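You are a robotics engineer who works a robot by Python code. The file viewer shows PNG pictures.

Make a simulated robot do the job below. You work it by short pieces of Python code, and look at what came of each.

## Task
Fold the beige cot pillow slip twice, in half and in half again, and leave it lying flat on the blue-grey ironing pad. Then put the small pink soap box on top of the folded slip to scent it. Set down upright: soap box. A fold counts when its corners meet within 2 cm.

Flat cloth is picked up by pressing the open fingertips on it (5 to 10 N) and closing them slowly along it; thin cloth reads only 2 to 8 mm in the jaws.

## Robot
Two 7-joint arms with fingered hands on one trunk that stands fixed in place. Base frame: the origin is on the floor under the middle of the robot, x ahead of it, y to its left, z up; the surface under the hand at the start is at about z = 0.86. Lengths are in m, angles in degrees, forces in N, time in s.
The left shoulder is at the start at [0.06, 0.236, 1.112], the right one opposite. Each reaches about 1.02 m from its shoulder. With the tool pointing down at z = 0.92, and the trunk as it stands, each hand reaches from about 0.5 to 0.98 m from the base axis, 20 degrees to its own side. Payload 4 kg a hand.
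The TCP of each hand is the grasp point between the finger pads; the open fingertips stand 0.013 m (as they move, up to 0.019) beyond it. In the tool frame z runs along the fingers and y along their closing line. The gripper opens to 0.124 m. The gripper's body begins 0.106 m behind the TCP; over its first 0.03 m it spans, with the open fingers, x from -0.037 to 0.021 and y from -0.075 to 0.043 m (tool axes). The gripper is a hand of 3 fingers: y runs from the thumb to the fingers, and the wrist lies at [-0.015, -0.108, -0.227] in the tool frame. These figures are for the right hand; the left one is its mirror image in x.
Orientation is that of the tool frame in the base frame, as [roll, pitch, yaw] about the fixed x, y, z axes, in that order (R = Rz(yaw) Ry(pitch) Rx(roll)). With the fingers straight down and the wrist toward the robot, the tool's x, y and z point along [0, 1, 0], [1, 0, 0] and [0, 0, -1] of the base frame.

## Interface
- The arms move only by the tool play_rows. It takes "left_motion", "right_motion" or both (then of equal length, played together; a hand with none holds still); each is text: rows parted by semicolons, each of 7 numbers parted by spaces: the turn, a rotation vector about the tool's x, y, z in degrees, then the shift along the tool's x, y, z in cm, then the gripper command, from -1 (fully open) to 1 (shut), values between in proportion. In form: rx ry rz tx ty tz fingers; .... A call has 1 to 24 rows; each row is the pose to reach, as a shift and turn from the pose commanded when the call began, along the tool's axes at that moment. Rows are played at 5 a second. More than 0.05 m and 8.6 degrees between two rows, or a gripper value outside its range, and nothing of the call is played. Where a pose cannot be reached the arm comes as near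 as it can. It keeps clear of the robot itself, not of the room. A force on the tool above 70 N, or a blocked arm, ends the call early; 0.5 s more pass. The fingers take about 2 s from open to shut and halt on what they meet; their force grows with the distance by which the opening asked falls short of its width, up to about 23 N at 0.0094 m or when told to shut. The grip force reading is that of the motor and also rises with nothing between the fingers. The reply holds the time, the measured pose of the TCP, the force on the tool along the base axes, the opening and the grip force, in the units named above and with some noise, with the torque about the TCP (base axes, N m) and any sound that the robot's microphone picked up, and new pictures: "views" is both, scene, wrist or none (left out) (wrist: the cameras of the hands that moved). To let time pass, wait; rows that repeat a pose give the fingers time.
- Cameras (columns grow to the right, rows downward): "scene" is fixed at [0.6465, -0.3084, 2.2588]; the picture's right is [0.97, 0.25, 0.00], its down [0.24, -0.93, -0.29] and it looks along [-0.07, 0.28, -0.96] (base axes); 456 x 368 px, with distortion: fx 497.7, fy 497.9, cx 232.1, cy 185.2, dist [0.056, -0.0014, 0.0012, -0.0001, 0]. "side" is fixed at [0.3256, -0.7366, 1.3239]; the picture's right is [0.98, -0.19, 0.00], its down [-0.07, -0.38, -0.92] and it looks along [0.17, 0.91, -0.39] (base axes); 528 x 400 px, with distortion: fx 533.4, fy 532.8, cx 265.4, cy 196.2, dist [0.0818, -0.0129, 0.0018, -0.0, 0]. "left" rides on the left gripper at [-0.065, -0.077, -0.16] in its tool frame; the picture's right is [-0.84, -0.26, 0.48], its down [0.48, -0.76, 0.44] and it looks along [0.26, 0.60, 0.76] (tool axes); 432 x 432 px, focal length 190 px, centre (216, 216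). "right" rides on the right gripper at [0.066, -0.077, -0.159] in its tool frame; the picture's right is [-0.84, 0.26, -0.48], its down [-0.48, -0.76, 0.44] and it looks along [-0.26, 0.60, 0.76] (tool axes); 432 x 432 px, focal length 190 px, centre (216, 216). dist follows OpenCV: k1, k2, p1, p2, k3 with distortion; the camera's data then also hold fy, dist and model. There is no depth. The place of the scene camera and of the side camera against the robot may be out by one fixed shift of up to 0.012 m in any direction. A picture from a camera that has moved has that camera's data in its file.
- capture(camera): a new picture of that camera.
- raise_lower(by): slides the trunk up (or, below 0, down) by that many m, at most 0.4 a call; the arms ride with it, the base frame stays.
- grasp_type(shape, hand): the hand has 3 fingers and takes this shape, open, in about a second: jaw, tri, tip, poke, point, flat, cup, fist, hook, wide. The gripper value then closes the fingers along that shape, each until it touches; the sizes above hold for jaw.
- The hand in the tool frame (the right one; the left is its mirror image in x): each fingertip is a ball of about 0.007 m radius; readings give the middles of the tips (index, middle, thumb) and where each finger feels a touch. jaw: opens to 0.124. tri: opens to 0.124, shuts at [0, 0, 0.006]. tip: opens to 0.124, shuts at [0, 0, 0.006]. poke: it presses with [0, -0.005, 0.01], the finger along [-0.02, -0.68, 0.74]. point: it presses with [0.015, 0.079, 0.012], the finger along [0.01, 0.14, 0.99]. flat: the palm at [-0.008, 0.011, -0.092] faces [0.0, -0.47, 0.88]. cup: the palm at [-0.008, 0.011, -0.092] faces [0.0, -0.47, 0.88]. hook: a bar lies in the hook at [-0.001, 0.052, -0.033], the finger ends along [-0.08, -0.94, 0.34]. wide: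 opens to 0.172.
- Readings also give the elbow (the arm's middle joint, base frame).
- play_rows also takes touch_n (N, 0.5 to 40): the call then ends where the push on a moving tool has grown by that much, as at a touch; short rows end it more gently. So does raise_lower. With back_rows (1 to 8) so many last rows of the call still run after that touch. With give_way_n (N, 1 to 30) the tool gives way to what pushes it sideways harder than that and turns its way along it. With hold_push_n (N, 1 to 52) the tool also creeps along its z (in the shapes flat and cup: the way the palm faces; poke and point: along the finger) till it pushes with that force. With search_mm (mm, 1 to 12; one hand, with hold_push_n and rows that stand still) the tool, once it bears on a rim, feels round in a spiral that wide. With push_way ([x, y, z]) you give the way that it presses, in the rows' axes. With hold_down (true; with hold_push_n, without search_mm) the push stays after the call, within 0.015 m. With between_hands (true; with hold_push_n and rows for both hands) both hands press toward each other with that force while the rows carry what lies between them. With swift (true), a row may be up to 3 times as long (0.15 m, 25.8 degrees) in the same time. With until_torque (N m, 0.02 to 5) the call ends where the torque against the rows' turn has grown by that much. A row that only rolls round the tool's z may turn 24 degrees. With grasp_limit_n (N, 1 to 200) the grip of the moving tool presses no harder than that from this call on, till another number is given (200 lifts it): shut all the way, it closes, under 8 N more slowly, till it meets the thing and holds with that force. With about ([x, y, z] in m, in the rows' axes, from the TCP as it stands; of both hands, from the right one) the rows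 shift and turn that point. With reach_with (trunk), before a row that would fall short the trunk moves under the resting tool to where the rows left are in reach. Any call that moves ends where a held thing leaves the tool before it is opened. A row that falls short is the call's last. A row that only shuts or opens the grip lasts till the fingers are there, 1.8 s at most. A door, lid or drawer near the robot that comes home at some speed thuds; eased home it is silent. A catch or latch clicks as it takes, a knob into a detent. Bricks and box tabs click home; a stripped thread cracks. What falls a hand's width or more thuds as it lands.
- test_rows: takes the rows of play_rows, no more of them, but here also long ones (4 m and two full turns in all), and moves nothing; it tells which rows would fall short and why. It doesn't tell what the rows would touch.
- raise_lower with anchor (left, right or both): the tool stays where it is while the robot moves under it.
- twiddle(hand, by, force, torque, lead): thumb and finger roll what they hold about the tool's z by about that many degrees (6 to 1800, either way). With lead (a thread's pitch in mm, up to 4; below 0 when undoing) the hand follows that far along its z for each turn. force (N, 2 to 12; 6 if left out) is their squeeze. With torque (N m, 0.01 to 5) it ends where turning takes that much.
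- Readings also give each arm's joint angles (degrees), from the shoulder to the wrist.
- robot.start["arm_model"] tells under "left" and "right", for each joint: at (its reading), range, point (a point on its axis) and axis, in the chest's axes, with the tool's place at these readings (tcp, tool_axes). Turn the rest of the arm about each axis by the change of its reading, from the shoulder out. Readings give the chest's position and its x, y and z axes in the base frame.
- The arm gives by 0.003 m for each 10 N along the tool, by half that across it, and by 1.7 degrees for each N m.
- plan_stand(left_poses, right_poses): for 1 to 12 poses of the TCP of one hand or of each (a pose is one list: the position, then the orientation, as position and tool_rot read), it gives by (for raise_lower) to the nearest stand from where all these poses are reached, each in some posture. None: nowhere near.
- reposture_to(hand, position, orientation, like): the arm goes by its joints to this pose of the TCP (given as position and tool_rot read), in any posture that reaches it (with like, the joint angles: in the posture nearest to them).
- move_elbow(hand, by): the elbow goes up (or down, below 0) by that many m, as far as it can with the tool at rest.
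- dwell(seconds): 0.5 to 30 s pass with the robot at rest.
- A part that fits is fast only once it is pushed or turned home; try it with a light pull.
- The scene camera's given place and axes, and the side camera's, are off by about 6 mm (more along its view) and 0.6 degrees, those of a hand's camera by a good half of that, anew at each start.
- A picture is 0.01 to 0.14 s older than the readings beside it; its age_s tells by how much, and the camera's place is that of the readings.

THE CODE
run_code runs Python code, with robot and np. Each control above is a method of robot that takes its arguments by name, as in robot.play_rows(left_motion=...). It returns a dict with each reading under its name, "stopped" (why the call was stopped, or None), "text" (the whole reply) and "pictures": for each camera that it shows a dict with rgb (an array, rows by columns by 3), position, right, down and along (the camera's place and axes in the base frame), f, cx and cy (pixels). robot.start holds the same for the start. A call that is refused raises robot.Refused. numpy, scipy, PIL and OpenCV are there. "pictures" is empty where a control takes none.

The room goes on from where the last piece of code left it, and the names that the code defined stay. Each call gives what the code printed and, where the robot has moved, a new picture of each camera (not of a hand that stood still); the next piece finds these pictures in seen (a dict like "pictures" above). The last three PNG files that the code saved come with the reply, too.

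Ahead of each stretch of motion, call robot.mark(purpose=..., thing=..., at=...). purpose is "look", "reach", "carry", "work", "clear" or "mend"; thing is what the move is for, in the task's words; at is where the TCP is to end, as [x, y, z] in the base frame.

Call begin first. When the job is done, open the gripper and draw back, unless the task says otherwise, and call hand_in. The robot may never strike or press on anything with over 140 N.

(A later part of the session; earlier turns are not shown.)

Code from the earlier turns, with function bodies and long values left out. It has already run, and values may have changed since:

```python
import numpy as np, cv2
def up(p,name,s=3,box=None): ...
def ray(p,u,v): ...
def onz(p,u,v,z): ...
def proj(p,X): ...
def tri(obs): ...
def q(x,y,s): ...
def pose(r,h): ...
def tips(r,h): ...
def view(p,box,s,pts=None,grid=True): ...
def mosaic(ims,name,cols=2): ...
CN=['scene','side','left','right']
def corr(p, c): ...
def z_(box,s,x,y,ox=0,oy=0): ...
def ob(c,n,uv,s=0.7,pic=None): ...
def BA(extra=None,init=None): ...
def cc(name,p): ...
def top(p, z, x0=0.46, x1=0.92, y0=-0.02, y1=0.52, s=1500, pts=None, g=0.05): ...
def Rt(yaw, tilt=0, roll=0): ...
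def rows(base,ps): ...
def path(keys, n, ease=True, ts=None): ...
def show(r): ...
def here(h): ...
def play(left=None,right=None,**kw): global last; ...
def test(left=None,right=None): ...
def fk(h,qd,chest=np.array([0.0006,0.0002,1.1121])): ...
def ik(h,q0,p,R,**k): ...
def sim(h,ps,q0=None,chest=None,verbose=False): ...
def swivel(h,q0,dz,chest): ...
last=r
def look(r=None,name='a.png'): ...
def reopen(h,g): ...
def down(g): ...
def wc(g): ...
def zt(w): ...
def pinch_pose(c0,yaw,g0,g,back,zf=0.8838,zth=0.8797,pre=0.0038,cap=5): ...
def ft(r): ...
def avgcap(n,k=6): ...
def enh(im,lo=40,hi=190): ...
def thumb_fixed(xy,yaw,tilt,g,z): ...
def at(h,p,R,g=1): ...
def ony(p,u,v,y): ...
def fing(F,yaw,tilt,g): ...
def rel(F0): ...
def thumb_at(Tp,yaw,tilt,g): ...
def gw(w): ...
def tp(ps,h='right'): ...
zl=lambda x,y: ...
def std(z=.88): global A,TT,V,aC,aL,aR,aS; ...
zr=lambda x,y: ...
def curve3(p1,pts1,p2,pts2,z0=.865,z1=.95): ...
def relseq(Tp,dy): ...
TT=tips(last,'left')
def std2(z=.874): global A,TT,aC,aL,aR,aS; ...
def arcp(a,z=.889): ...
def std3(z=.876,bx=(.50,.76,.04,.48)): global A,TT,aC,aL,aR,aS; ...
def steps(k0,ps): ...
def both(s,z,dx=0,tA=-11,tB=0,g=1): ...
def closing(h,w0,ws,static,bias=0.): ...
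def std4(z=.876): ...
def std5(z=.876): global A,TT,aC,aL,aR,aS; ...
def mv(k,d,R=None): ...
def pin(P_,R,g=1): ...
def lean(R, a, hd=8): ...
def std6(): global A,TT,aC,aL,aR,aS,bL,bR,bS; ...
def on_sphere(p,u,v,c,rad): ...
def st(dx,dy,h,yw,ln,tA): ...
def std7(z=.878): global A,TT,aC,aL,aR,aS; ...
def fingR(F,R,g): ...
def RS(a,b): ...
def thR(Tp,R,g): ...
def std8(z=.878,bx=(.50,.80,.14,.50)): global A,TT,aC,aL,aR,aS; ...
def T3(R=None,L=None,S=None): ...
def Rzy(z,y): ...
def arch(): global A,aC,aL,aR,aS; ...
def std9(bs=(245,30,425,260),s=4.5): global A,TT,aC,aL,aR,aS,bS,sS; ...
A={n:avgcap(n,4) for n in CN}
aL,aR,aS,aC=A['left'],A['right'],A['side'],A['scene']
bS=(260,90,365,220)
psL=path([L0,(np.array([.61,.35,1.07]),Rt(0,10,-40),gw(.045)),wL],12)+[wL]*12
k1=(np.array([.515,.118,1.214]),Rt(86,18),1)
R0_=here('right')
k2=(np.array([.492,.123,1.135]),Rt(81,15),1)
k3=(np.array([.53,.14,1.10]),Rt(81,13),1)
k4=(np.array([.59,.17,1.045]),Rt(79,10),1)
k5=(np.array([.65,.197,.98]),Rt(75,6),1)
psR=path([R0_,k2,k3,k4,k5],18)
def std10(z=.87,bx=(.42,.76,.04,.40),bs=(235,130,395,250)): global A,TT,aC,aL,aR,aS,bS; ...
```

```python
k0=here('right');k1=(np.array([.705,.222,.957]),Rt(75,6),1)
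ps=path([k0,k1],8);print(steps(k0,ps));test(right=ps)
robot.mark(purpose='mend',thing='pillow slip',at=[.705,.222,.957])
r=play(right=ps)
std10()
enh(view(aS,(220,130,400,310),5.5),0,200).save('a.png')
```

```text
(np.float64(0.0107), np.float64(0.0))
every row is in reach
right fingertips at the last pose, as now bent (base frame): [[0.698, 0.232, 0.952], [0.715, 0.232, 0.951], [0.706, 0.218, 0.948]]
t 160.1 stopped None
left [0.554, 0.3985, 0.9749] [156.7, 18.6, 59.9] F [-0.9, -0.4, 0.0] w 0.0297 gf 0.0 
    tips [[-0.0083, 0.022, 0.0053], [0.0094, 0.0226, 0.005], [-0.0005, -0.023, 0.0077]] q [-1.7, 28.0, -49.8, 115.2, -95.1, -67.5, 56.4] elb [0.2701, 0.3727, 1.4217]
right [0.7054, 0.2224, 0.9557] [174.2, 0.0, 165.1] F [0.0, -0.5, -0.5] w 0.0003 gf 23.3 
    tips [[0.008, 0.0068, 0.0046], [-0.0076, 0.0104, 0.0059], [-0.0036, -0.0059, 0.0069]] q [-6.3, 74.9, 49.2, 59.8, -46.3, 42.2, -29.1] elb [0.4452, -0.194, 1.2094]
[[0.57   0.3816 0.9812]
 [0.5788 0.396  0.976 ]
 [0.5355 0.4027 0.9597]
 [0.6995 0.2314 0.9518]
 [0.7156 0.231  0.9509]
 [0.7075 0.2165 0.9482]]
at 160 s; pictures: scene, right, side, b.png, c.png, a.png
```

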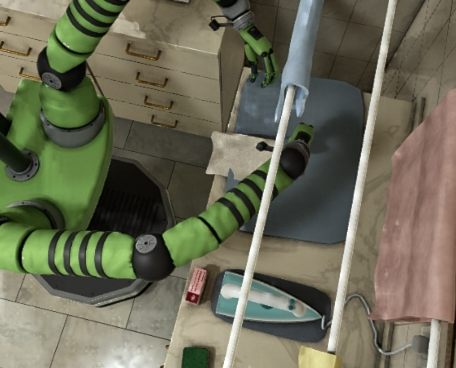

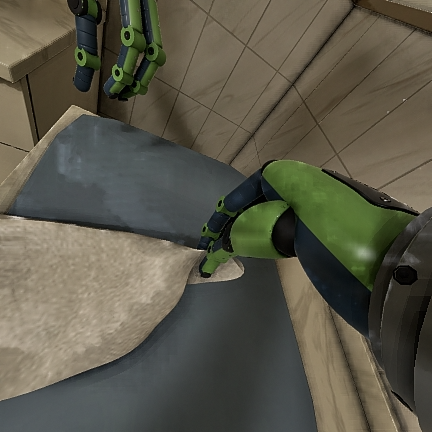

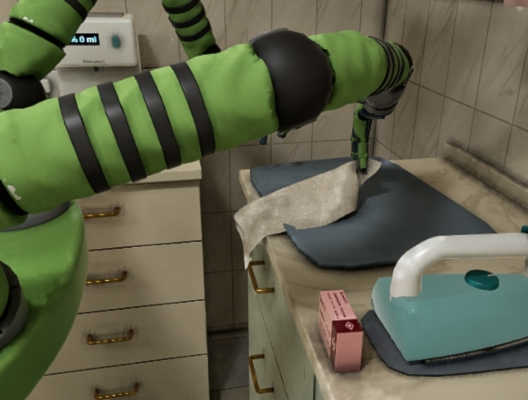

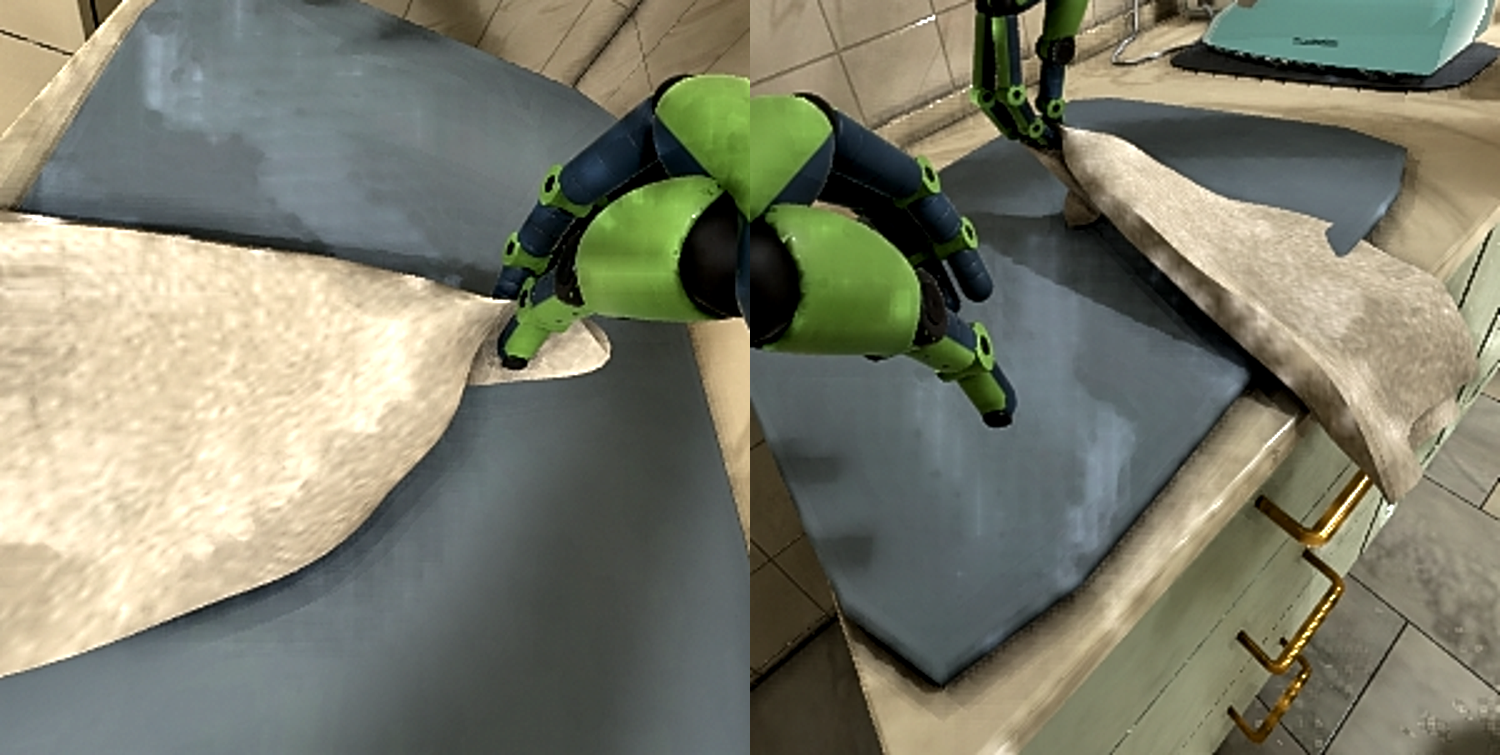

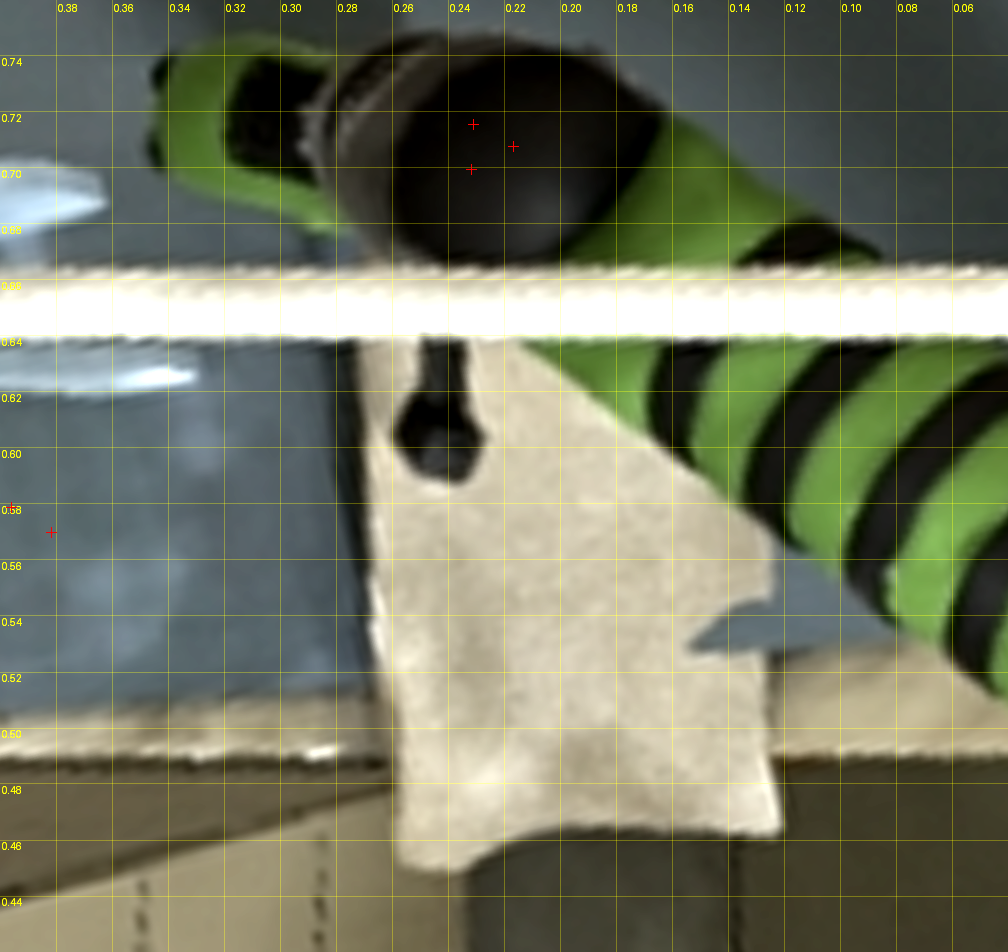

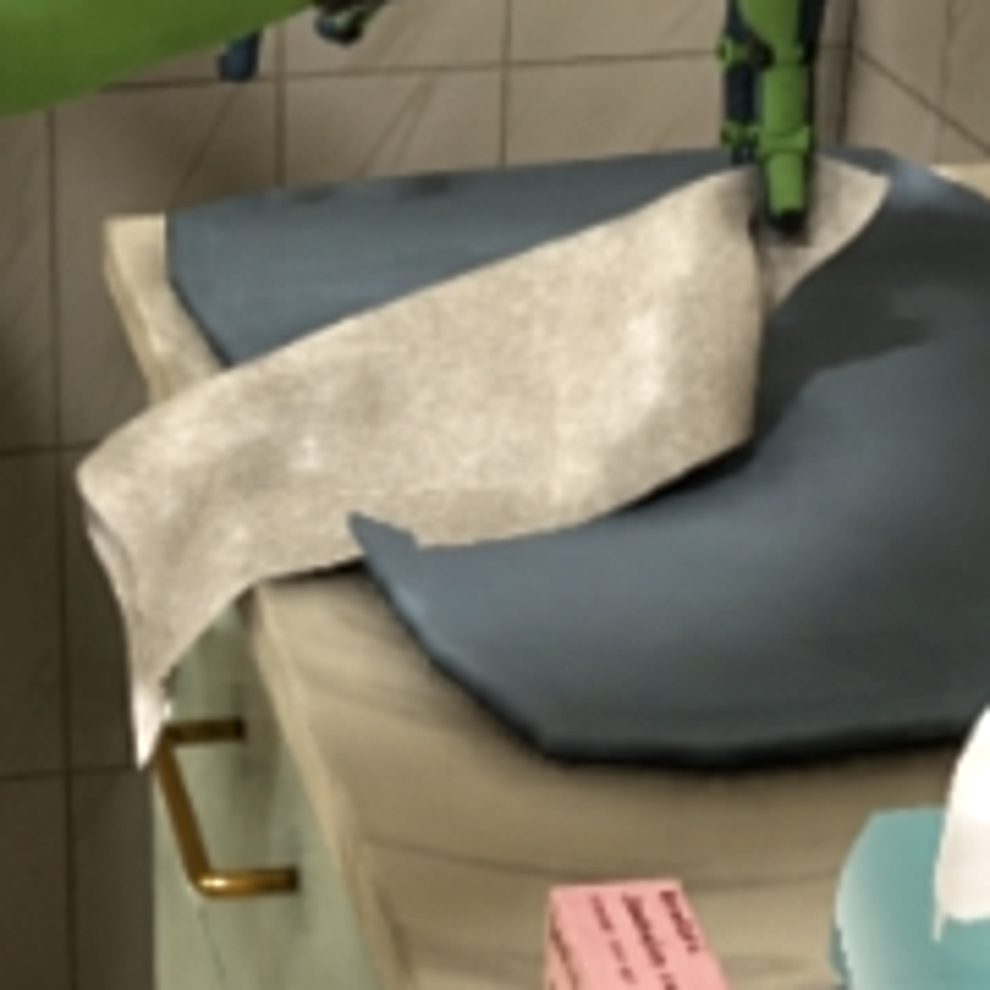

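```python
A={n:avgcap(n,8) for n in CN};aL,aR,aS,aC=A['left'],A['right'],A['side'],A['scene']
b1=(225,195,275,280);b2=(370,230,432,345);b3=(195,120,255,190)
mosaic([enh(view(aS,b1,11),20,210),enh(view(aL,b2,8),20,200)],'a.png')
enh(view(aC,b3,13),20,230).save('b.png')
```

```text
at 160 s; pictures: a.png, b.png
```

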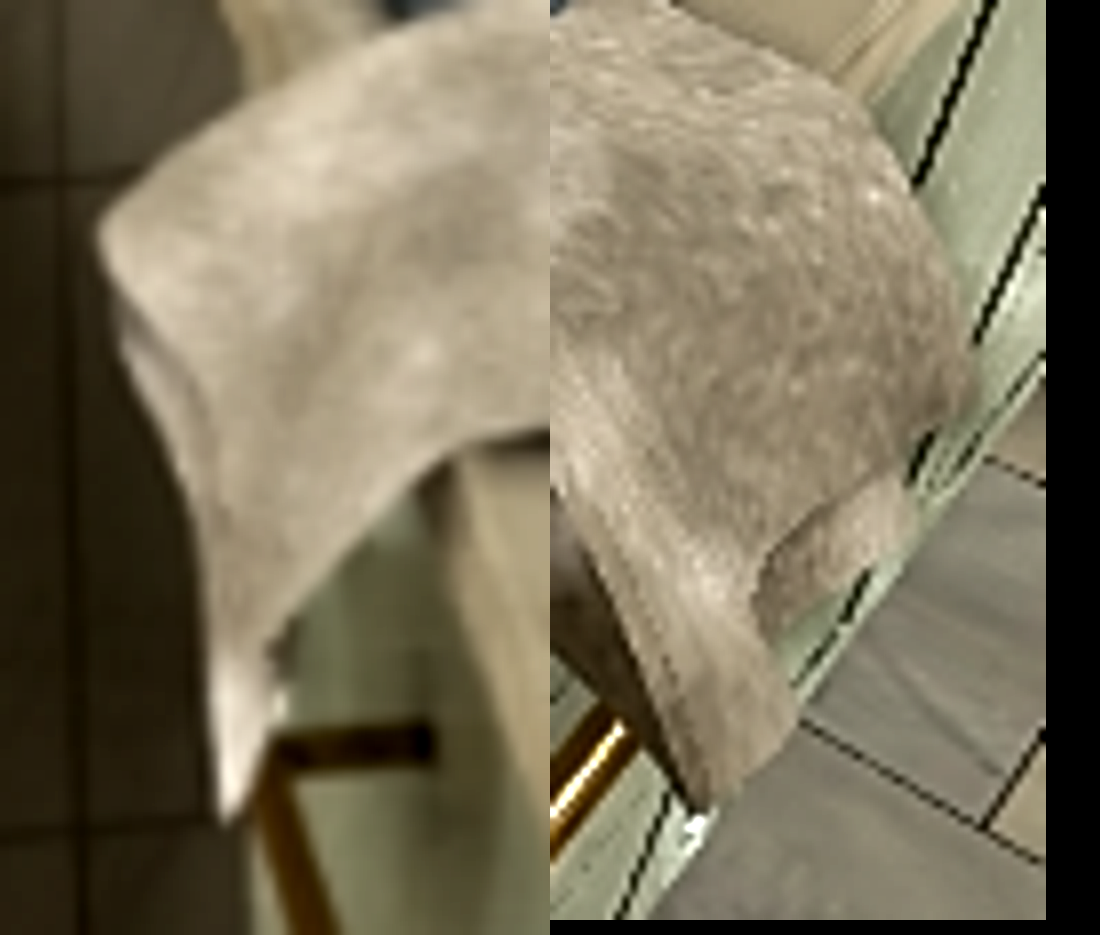

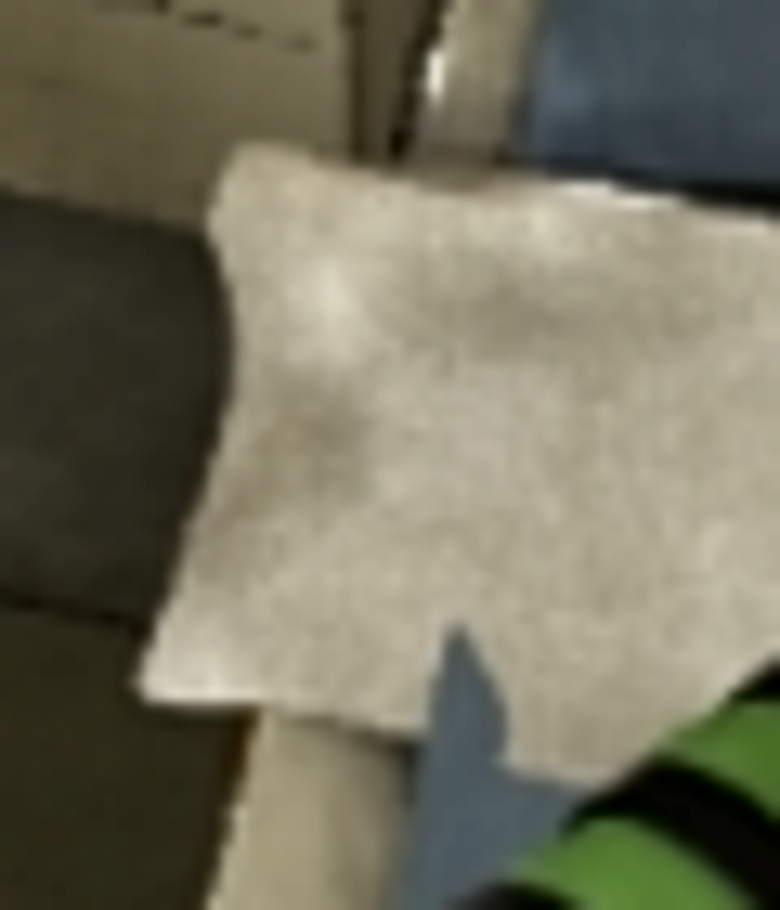

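```python
def S_(x,y): return (aS,x/11+b1[0]-.5,y/11+b1[1]-.5)
def L_(x,y): return (aL,(x-550)/8+b2[0]-.5,y/8+b2[1]-.5)
def C_(x,y): return (aC,x/13+b3[0]-.5,y/13+b3[1]-.5)
print('tip',tri([S_(230,825),C_(140,695)]),tri([S_(230,825),L_(975,400)]),tri([S_(230,825),L_(955,430)]))
print('2nd',tri([S_(285,705),L_(975,400)]),tri([S_(285,705),L_(915,520)]))
print('RC a',tri([S_(100,235),L_(800,720),C_(212,215)]))
print('RC b',tri([S_(100,235),L_(705,810),C_(240,147)]))
print('low',tri([S_(120,345),L_(770,640)]),tri([S_(120,345),L_(915,520)]),tri([S_(190,500),L_(915,520)]))
print('notch',tri([S_(205,400),L_(755,590)]),tri([S_(180,360),L_(755,590),C_(235,350)]))
# epipolar check of candidates
for nm,(u,v) in dict(a=(975,400),b=(915,520),c=(900,470),d=(770,640),e=(755,590),f=(800,720),g=(705,810)).items():
    p,uu,vv=L_(u,v)
    print(nm,[ony(p,uu,vv,y).round(3).tolist() for y in (.12,.16,.2,.24,.26)])
```

```text
tip (array([0.4519, 0.1496, 0.7794]), [0.0012, 0.0012]) (array([0.4533, 0.1252, 0.7942]), [0.0037, 0.0037]) (array([0.4538, 0.1311, 0.7906]), [0.0033, 0.0033])
2nd (array([0.4585, 0.1382, 0.8084]), [0.0029, 0.0029]) (array([0.4592, 0.1596, 0.7957]), [0.0055, 0.0055])
RC a (array([0.4457, 0.2495, 0.847 ]), [0.0019, 0.0012, 0.0018])
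RC b (array([0.4477, 0.2684, 0.8402]), [0.0011, 0.0013, 0.0004])
low (array([0.4502, 0.2322, 0.8346]), [0.0046, 0.0046]) (array([0.4459, 0.2073, 0.8468]), [0.0033, 0.0033]) (array([0.4516, 0.1866, 0.8245]), [0.0005, 0.0005])
notch (array([0.4599, 0.219 , 0.8279]), [0.0004, 0.0004]) (array([0.4578, 0.2226, 0.8336]), [0.0024, 0.002, 0.0014])
a [[0.457, 0.12, 0.79], [0.454, 0.16, 0.829], [0.45, 0.2, 0.869], [0.446, 0.24, 0.908], [0.444, 0.26, 0.928]]
b [[0.458, 0.12, 0.751], [0.454, 0.16, 0.795], [0.45, 0.2, 0.839], [0.446, 0.24, 0.884], [0.444, 0.26, 0.906]]
c [[0.463, 0.12, 0.762], [0.458, 0.16, 0.805], [0.454, 0.2, 0.848], [0.449, 0.24, 0.891], [0.447, 0.26, 0.913]]
d [[0.47, 0.12, 0.69], [0.465, 0.16, 0.742], [0.459, 0.2, 0.794], [0.454, 0.24, 0.846], [0.451, 0.26, 0.872]]
e [[0.476, 0.12, 0.704], [0.469, 0.16, 0.754], [0.463, 0.2, 0.804], [0.457, 0.24, 0.854], [0.454, 0.26, 0.879]]
f [[0.46, 0.12, 0.669], [0.456, 0.16, 0.723], [0.452, 0.2, 0.778], [0.448, 0.24, 0.832], [0.445, 0.26, 0.86]]
g [[0.469, 0.12, 0.613], [0.463, 0.16, 0.674], [0.458, 0.2, 0.736], [0.453, 0.24, 0.797], [0.45, 0.26, 0.828]]
at 160 s; pictures: none, as the robot has not moved
```

```python
k0=here('right');k1=(np.array([.735,.262,.925]),Rt(76,18),1)
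ps=path([k0,k1],8);print(steps(k0,ps));test(right=ps)
robot.mark(purpose='mend',thing='pillow slip',at=[.735,.262,.925])
r=play(right=ps)
std10()
enh(view(aS,(220,130,400,310),5.5),0,200).save('a.png')
```

```text
(np.float64(0.0098), np.float64(2.0))
every row is in reach
right fingertips at the last pose, as now bent (base frame): [[0.728, 0.273, 0.921], [0.745, 0.273, 0.922], [0.737, 0.259, 0.916]]
t 162.2 stopped None
left [0.5539, 0.3985, 0.9749] [156.7, 18.6, 59.9] F [0.2, -0.4, 0.0] w 0.0297 gf 0.1 
    tips [[-0.0083, 0.022, 0.0053], [0.0094, 0.0226, 0.005], [-0.0005, -0.023, 0.0077]] q [-1.7, 28.0, -49.8, 115.2, -95.1, -67.5, 56.4] elb [0.2701, 0.3727, 1.4217]
right [0.7357, 0.262, 0.9235] [162.0, 0.0, 165.8] F [0.9, 0.3, 0.2] w 0.0003 gf 23.1 
    tips [[0.008, 0.0068, 0.0046], [-0.0076, 0.0104, 0.0059], [-0.0036, -0.0059, 0.0069]] q [-3.9, 84.9, 56.5, 53.1, -44.0, 34.7, -41.4] elb [0.455, -0.1818, 1.1456]
[[0.5699 0.3816 0.9812]
 [0.5787 0.396  0.976 ]
 [0.5354 0.4027 0.9597]
 [0.7299 0.2716 0.9212]
 [0.7459 0.2715 0.9211]
 [0.7383 0.2577 0.9151]]
at 162 s; pictures: scene, right, side, b.png, c.png, a.png
```

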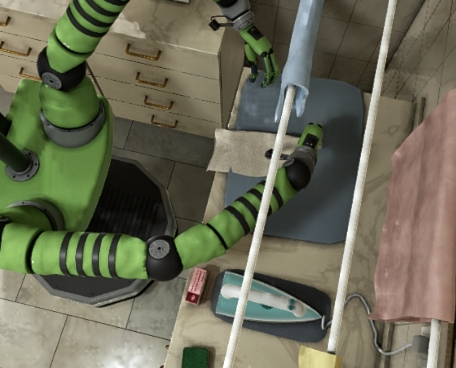

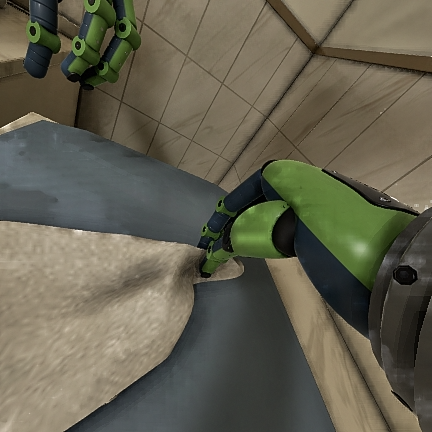

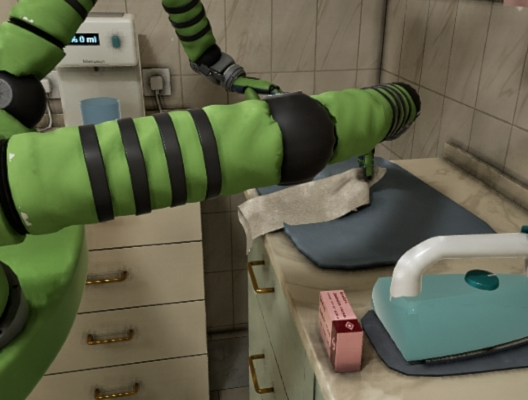

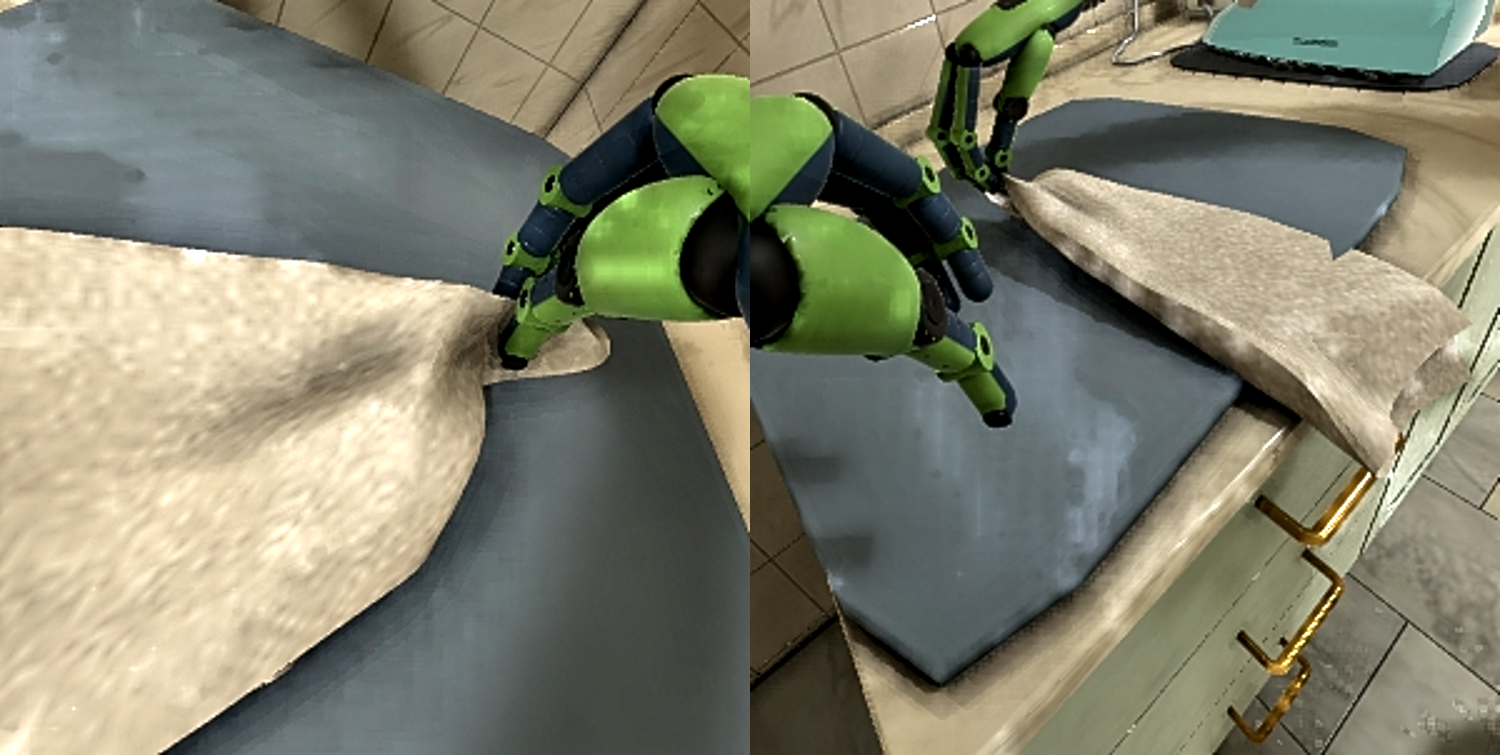

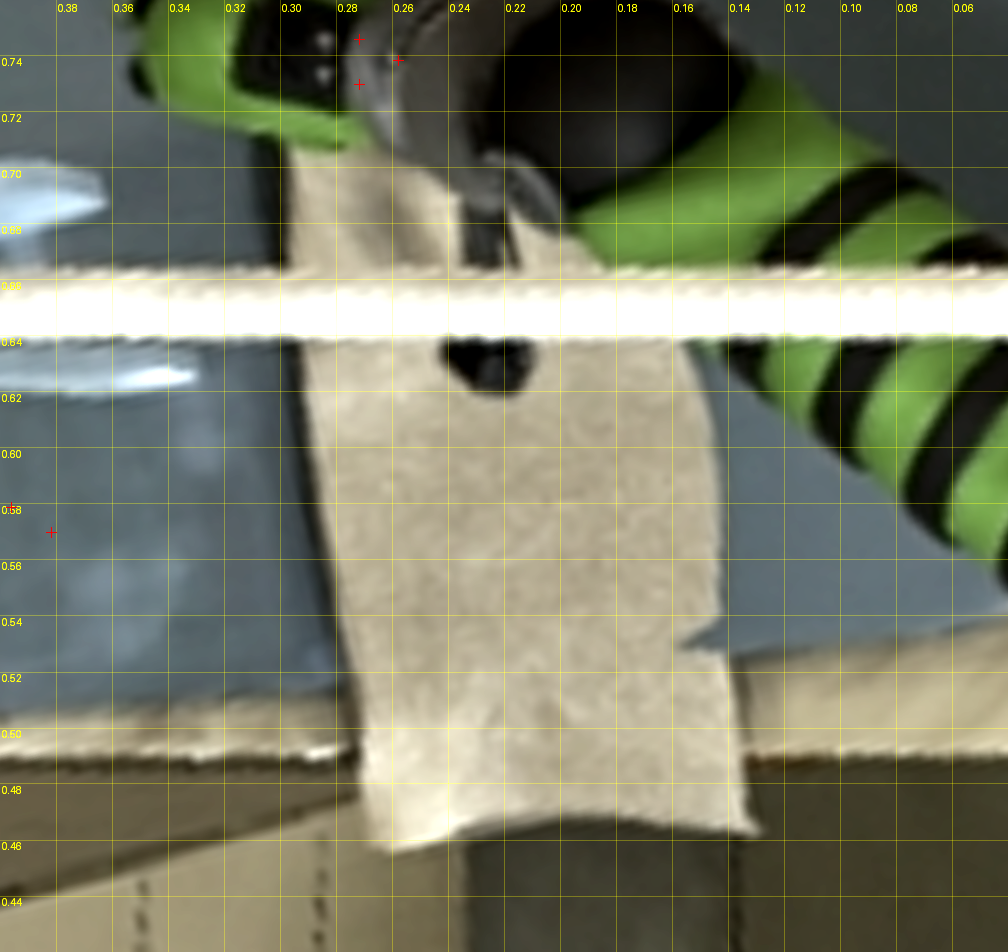

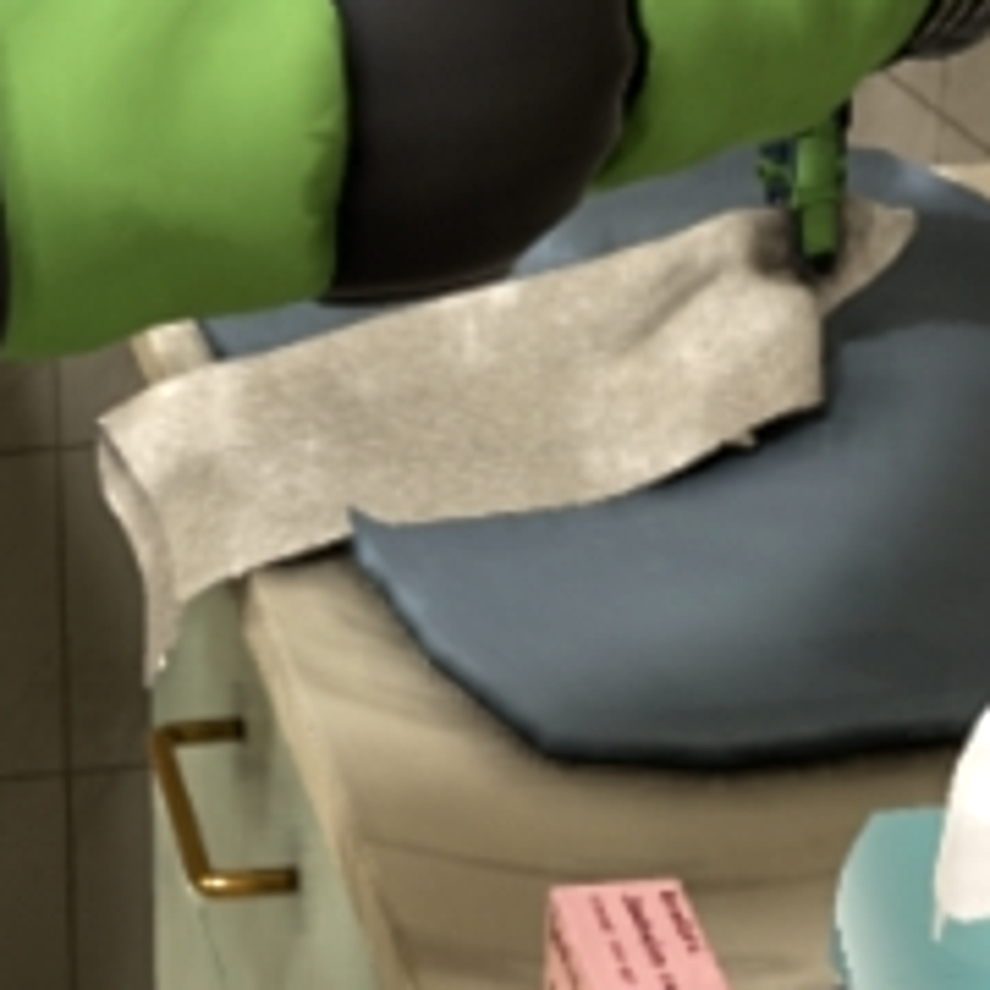

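```python
A={n:avgcap(n,8) for n in CN};aL,aR,aS,aC=A['left'],A['right'],A['side'],A['scene']
b1=(225,190,275,275);b2=(365,220,432,335);b3=(195,120,255,190)
mosaic([enh(view(aS,b1,11),20,210),enh(view(aL,b2,8),20,200)],'a.png')
enh(view(aC,b3,13),20,230).save('b.png')
enh(view(aS,(320,155,400,225),12),20,210).save('c.png')
```

```text
at 162 s; pictures: a.png, b.png, c.png
```

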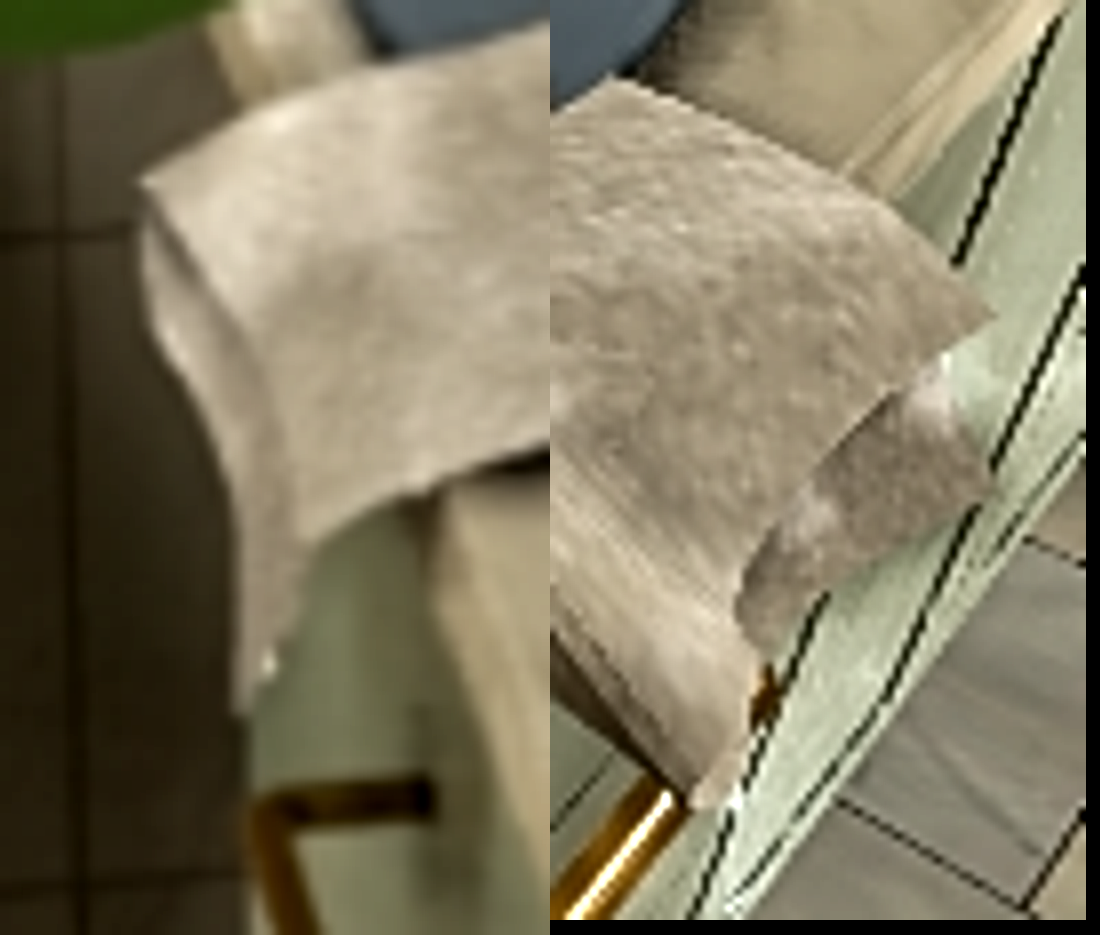

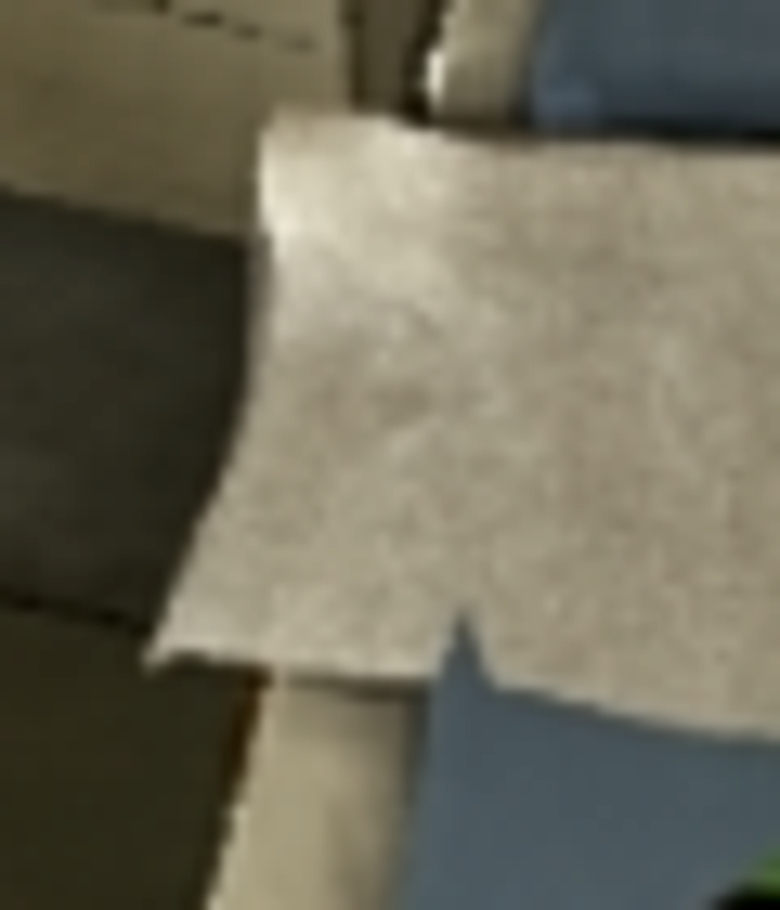

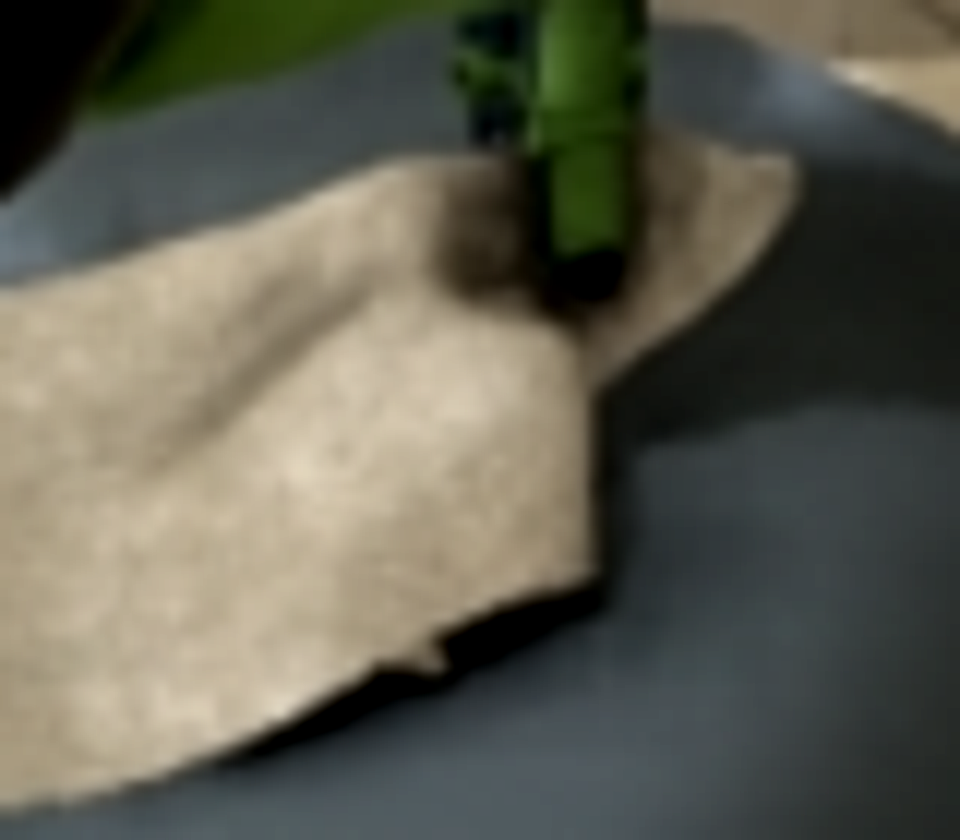

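```python
print('NR',tri([S_(303,548),L_(997,315)]),tri([S_(303,548),L_(997,315),C_(148,668)]))
print('FR',tri([S_(243,715),L_(993,492)]))
print('RC',tri([S_(140,182),L_(692,810)]),tri([S_(140,182),L_(692,810),C_(265,125)]),tri([S_(140,182),L_(750,730)]))
print('N edge at table',tri([S_(430,485),L_(885,205)]))
print('F edge',tri([S_(272,662),L_(945,370)]))
for nm,(u,v) in dict(NR=(997,315),FR=(993,492),Fb=(945,370)).items():
    p,uu,vv=L_(u,v)
    print(nm,[ony(p,uu,vv,y).round(3).tolist() for y in (.12,.14,.16,.18)])
for nm,(u,v) in dict(NR=(303,548),FR=(243,715),Fb=(272,662)).items():
    p,uu,vv=S_(u,v)
    print(nm,[ony(p,uu,vv,y).round(3).tolist() for y in (.12,.14,.16,.18)])
print(onz(*C_(148,668),.85),onz(*C_(148,668),.82))
```

```text
NR (array([0.4656, 0.1425, 0.8474]), [0.0001, 0.0001]) (array([0.4637, 0.1383, 0.8471]), [0.0028, 0.0033, 0.0046])
FR (array([0.456 , 0.1483, 0.8127]), [0.0003, 0.0003])
RC (array([0.4557, 0.2741, 0.8591]), [0.0001, 0.0001]) (array([0.4552, 0.2711, 0.8581]), [0.0022, 0.0022, 0.0029]) (array([0.4548, 0.2617, 0.8648]), [0.0007, 0.0007])
N edge at table (array([0.4858, 0.1383, 0.8593]), [0.0013, 0.0013])
F edge (array([0.4644, 0.1405, 0.8277]), [0.0047, 0.0047])
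NR [[0.469, 0.12, 0.828], [0.466, 0.14, 0.845], [0.463, 0.16, 0.863], [0.461, 0.18, 0.88]]
FR [[0.459, 0.12, 0.784], [0.457, 0.14, 0.804], [0.455, 0.16, 0.824], [0.453, 0.18, 0.845]]
Fb [[0.472, 0.12, 0.81], [0.469, 0.14, 0.828], [0.466, 0.16, 0.847], [0.463, 0.18, 0.865]]
NR [[0.462, 0.12, 0.859], [0.465, 0.14, 0.849], [0.468, 0.16, 0.838], [0.472, 0.18, 0.827]]
FR [[0.452, 0.12, 0.829], [0.454, 0.14, 0.817], [0.457, 0.16, 0.806], [0.46, 0.18, 0.795]]
Fb [[0.457, 0.12, 0.838], [0.46, 0.14, 0.827], [0.463, 0.16, 0.816], [0.466, 0.18, 0.805]]
[0.4604 0.1346 0.85  ] [0.4564 0.1441 0.82  ]
at 162 s; pictures: none, as the robot has not moved
```

```python
bR=(10,0,160,110);bL=(150,150,260,320)
mosaic([enh(view(aR,bR,6),5,150),enh(view(aL,bL,5.5),5,190)],'a.png')
for h in('left','right'):
    print(h,[(j['range']) for j in robot.start['arm_model'][h]['joints']] if 'joints' in robot.start['arm_model'][h] else robot.start['arm_model'][h])
```

```text
left {'at': [3.36, -8.39, 3.58, 128.9, -38.08, 25.83, 23.26], 'range': [[-129.0, 129.0], [-84.0, 118.0], [-147.0, 147.0], [2.0, 147.0], [-164.0, 164.0], [-115.0, 115.0], [-172.0, 172.0]], 'point': [[0.0588, 0.1762, -0.1612], [0.0586, 0.2352, 0.0005], [0.041, 0.2746, 0.1116], [0.039, 0.3685, 0.3766], [0.1614, 0.3592, 0.3518], [0.3791, 0.3157, 0.2314], [0.4213, 0.3157, 0.1756]], 'axis': [[-0.0012, 0.3425, 0.9395], [-0.0581, 0.9379, -0.342], [0.1469, -0.3309, -0.9322], [0.0037, 0.9426, -0.334], [-0.862, 0.1723, 0.4767], [0.3155, 0.9184, 0.2386], [-0.603, 0.0, 0.7977]], 'slides': [False, False, False, False, False, False, False], 'tcp': [0.487, 0.3007, 0.0049], 'tool_axes': [[0.0005, 1.0, 0.0004], [1.0, -0.0005, 0.0015], [0.0015, 0.0004, -1.0]]}
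right {'at': [-30.97, 15.51, -9.06, 102.2, -43.54, 40.72, 44.45], 'range': [[-129.0, 129.0], [-84.0, 118.0], [-147.0, 147.0], [2.0, 147.0], [-164.0, 164.0], [-115.0, 115.0], [-172.0, 172.0]], 'point': [[0.0588, -0.1769, -0.1614], [0.0586, -0.236, 0.0003], [0.0857, -0.26, 0.1139], [0.1844, -0.2995, 0.3741], [0.2991, -0.2494, 0.3711], [0.5084, -0.1341, 0.2894], [0.5507, -0.1341, 0.2336]], 'axis': [[0.0012, 0.3433, -0.9393], [-0.5149, 0.8054, 0.2937], [0.228, -0.2015, 0.9526], [-0.3784, 0.8831, 0.2774], [0.8287, 0.4567, -0.3236], [-0.5584, 0.7142, -0.4221], [0.6031, 0.0001, -0.7977]], 'slides': [False, False, False, False, False, False, False], 'tcp': [0.6164, -0.1189, 0.0629], 'tool_axes': [[0.0003, 1.0, 0.0004], [1.0, -0.0003, 0.0016], [0.0016, 0.0004, -1.0]]}
at 162 s; pictures: a.png
```

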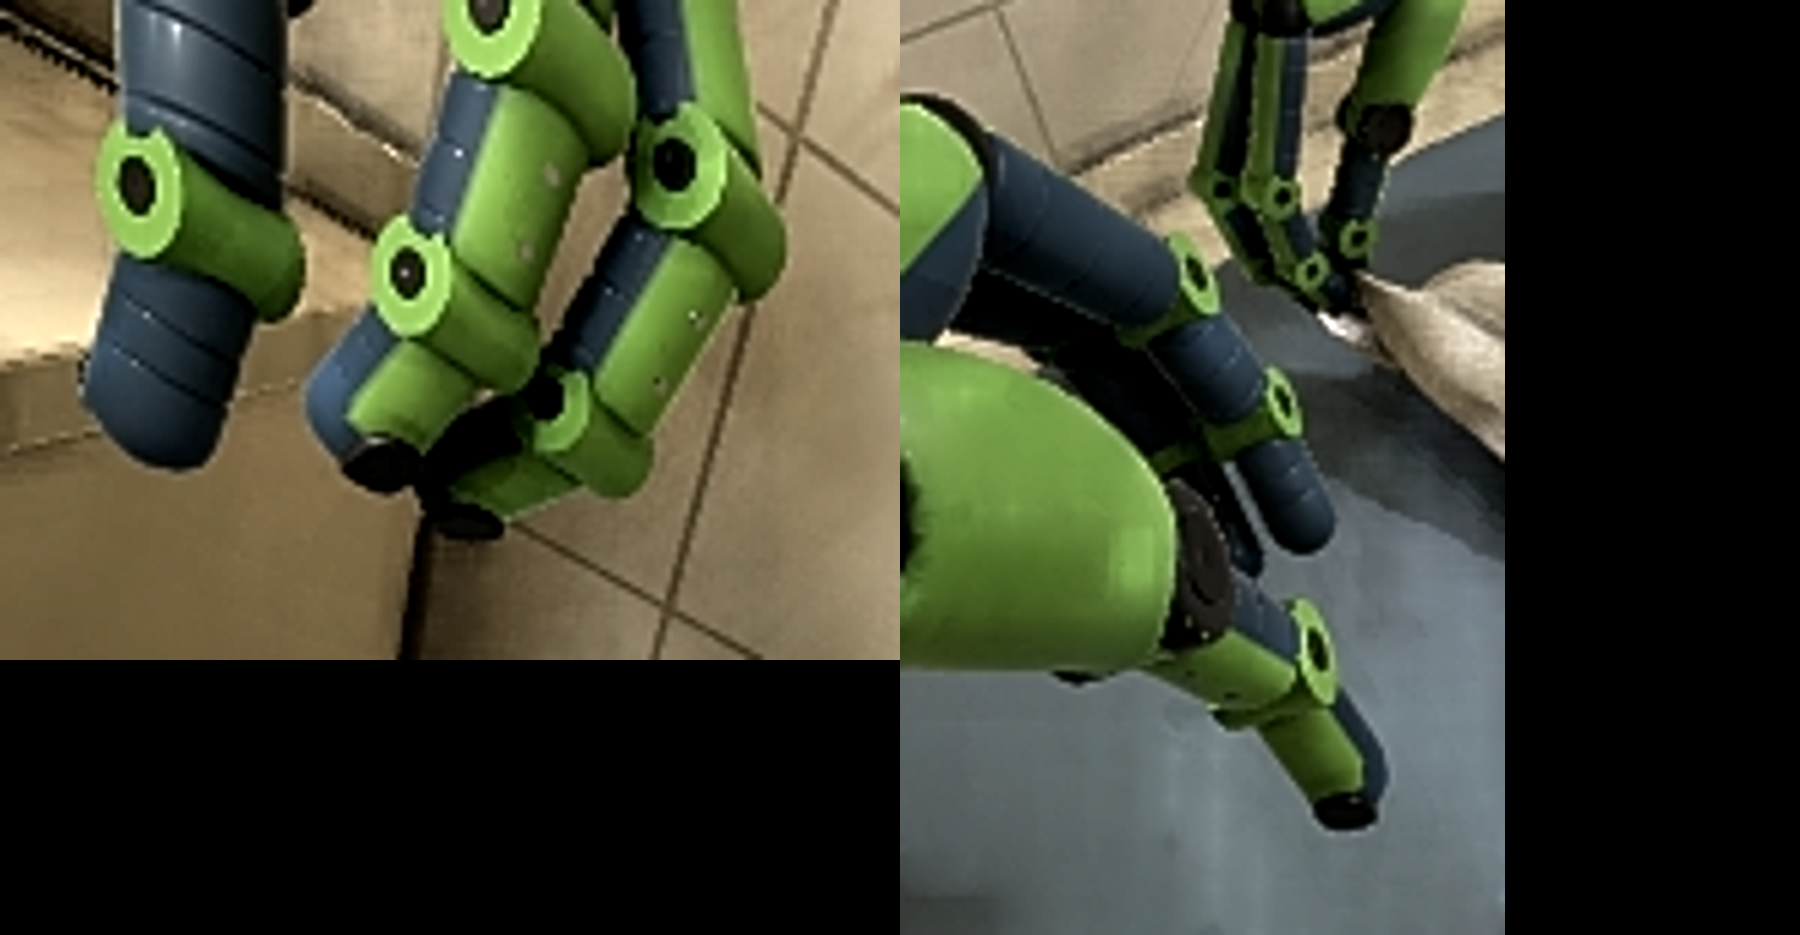

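```python
pL,RL=pose(last,'left')
def R_(x,y): return (aR,x/6+bR[0]-.5,y/6+bR[1]-.5)
def L2(x,y): return (aL,(x-900)/5.5+bL[0]-.5,y/5.5+bL[1]-.5)
for nm,a,b in [('thumbIP',(137,185),(1316,652)),('idxDIP',(407,272),(1281,402)),('idxPIP',(488,10),(1193,275))]:
    X,res=tri([R_(*a),L2(*b)]);print(nm,(RL.T@(X-pL)).round(4),res)
print(last['left_fingertips'])
```

```text
thumbIP [-0.0119 -0.0148 -0.014 ] [0.001, 0.001]
idxDIP [-0.0179  0.0332 -0.0092] [0.0013, 0.0013]
idxPIP [-0.02    0.0434 -0.0388] [0.0013, 0.0013]
[[-0.0083, 0.022, 0.0053], [0.0094, 0.0226, 0.005], [-0.0005, -0.023, 0.0077]]
at 162 s; pictures: none, as the robot has not moved
```

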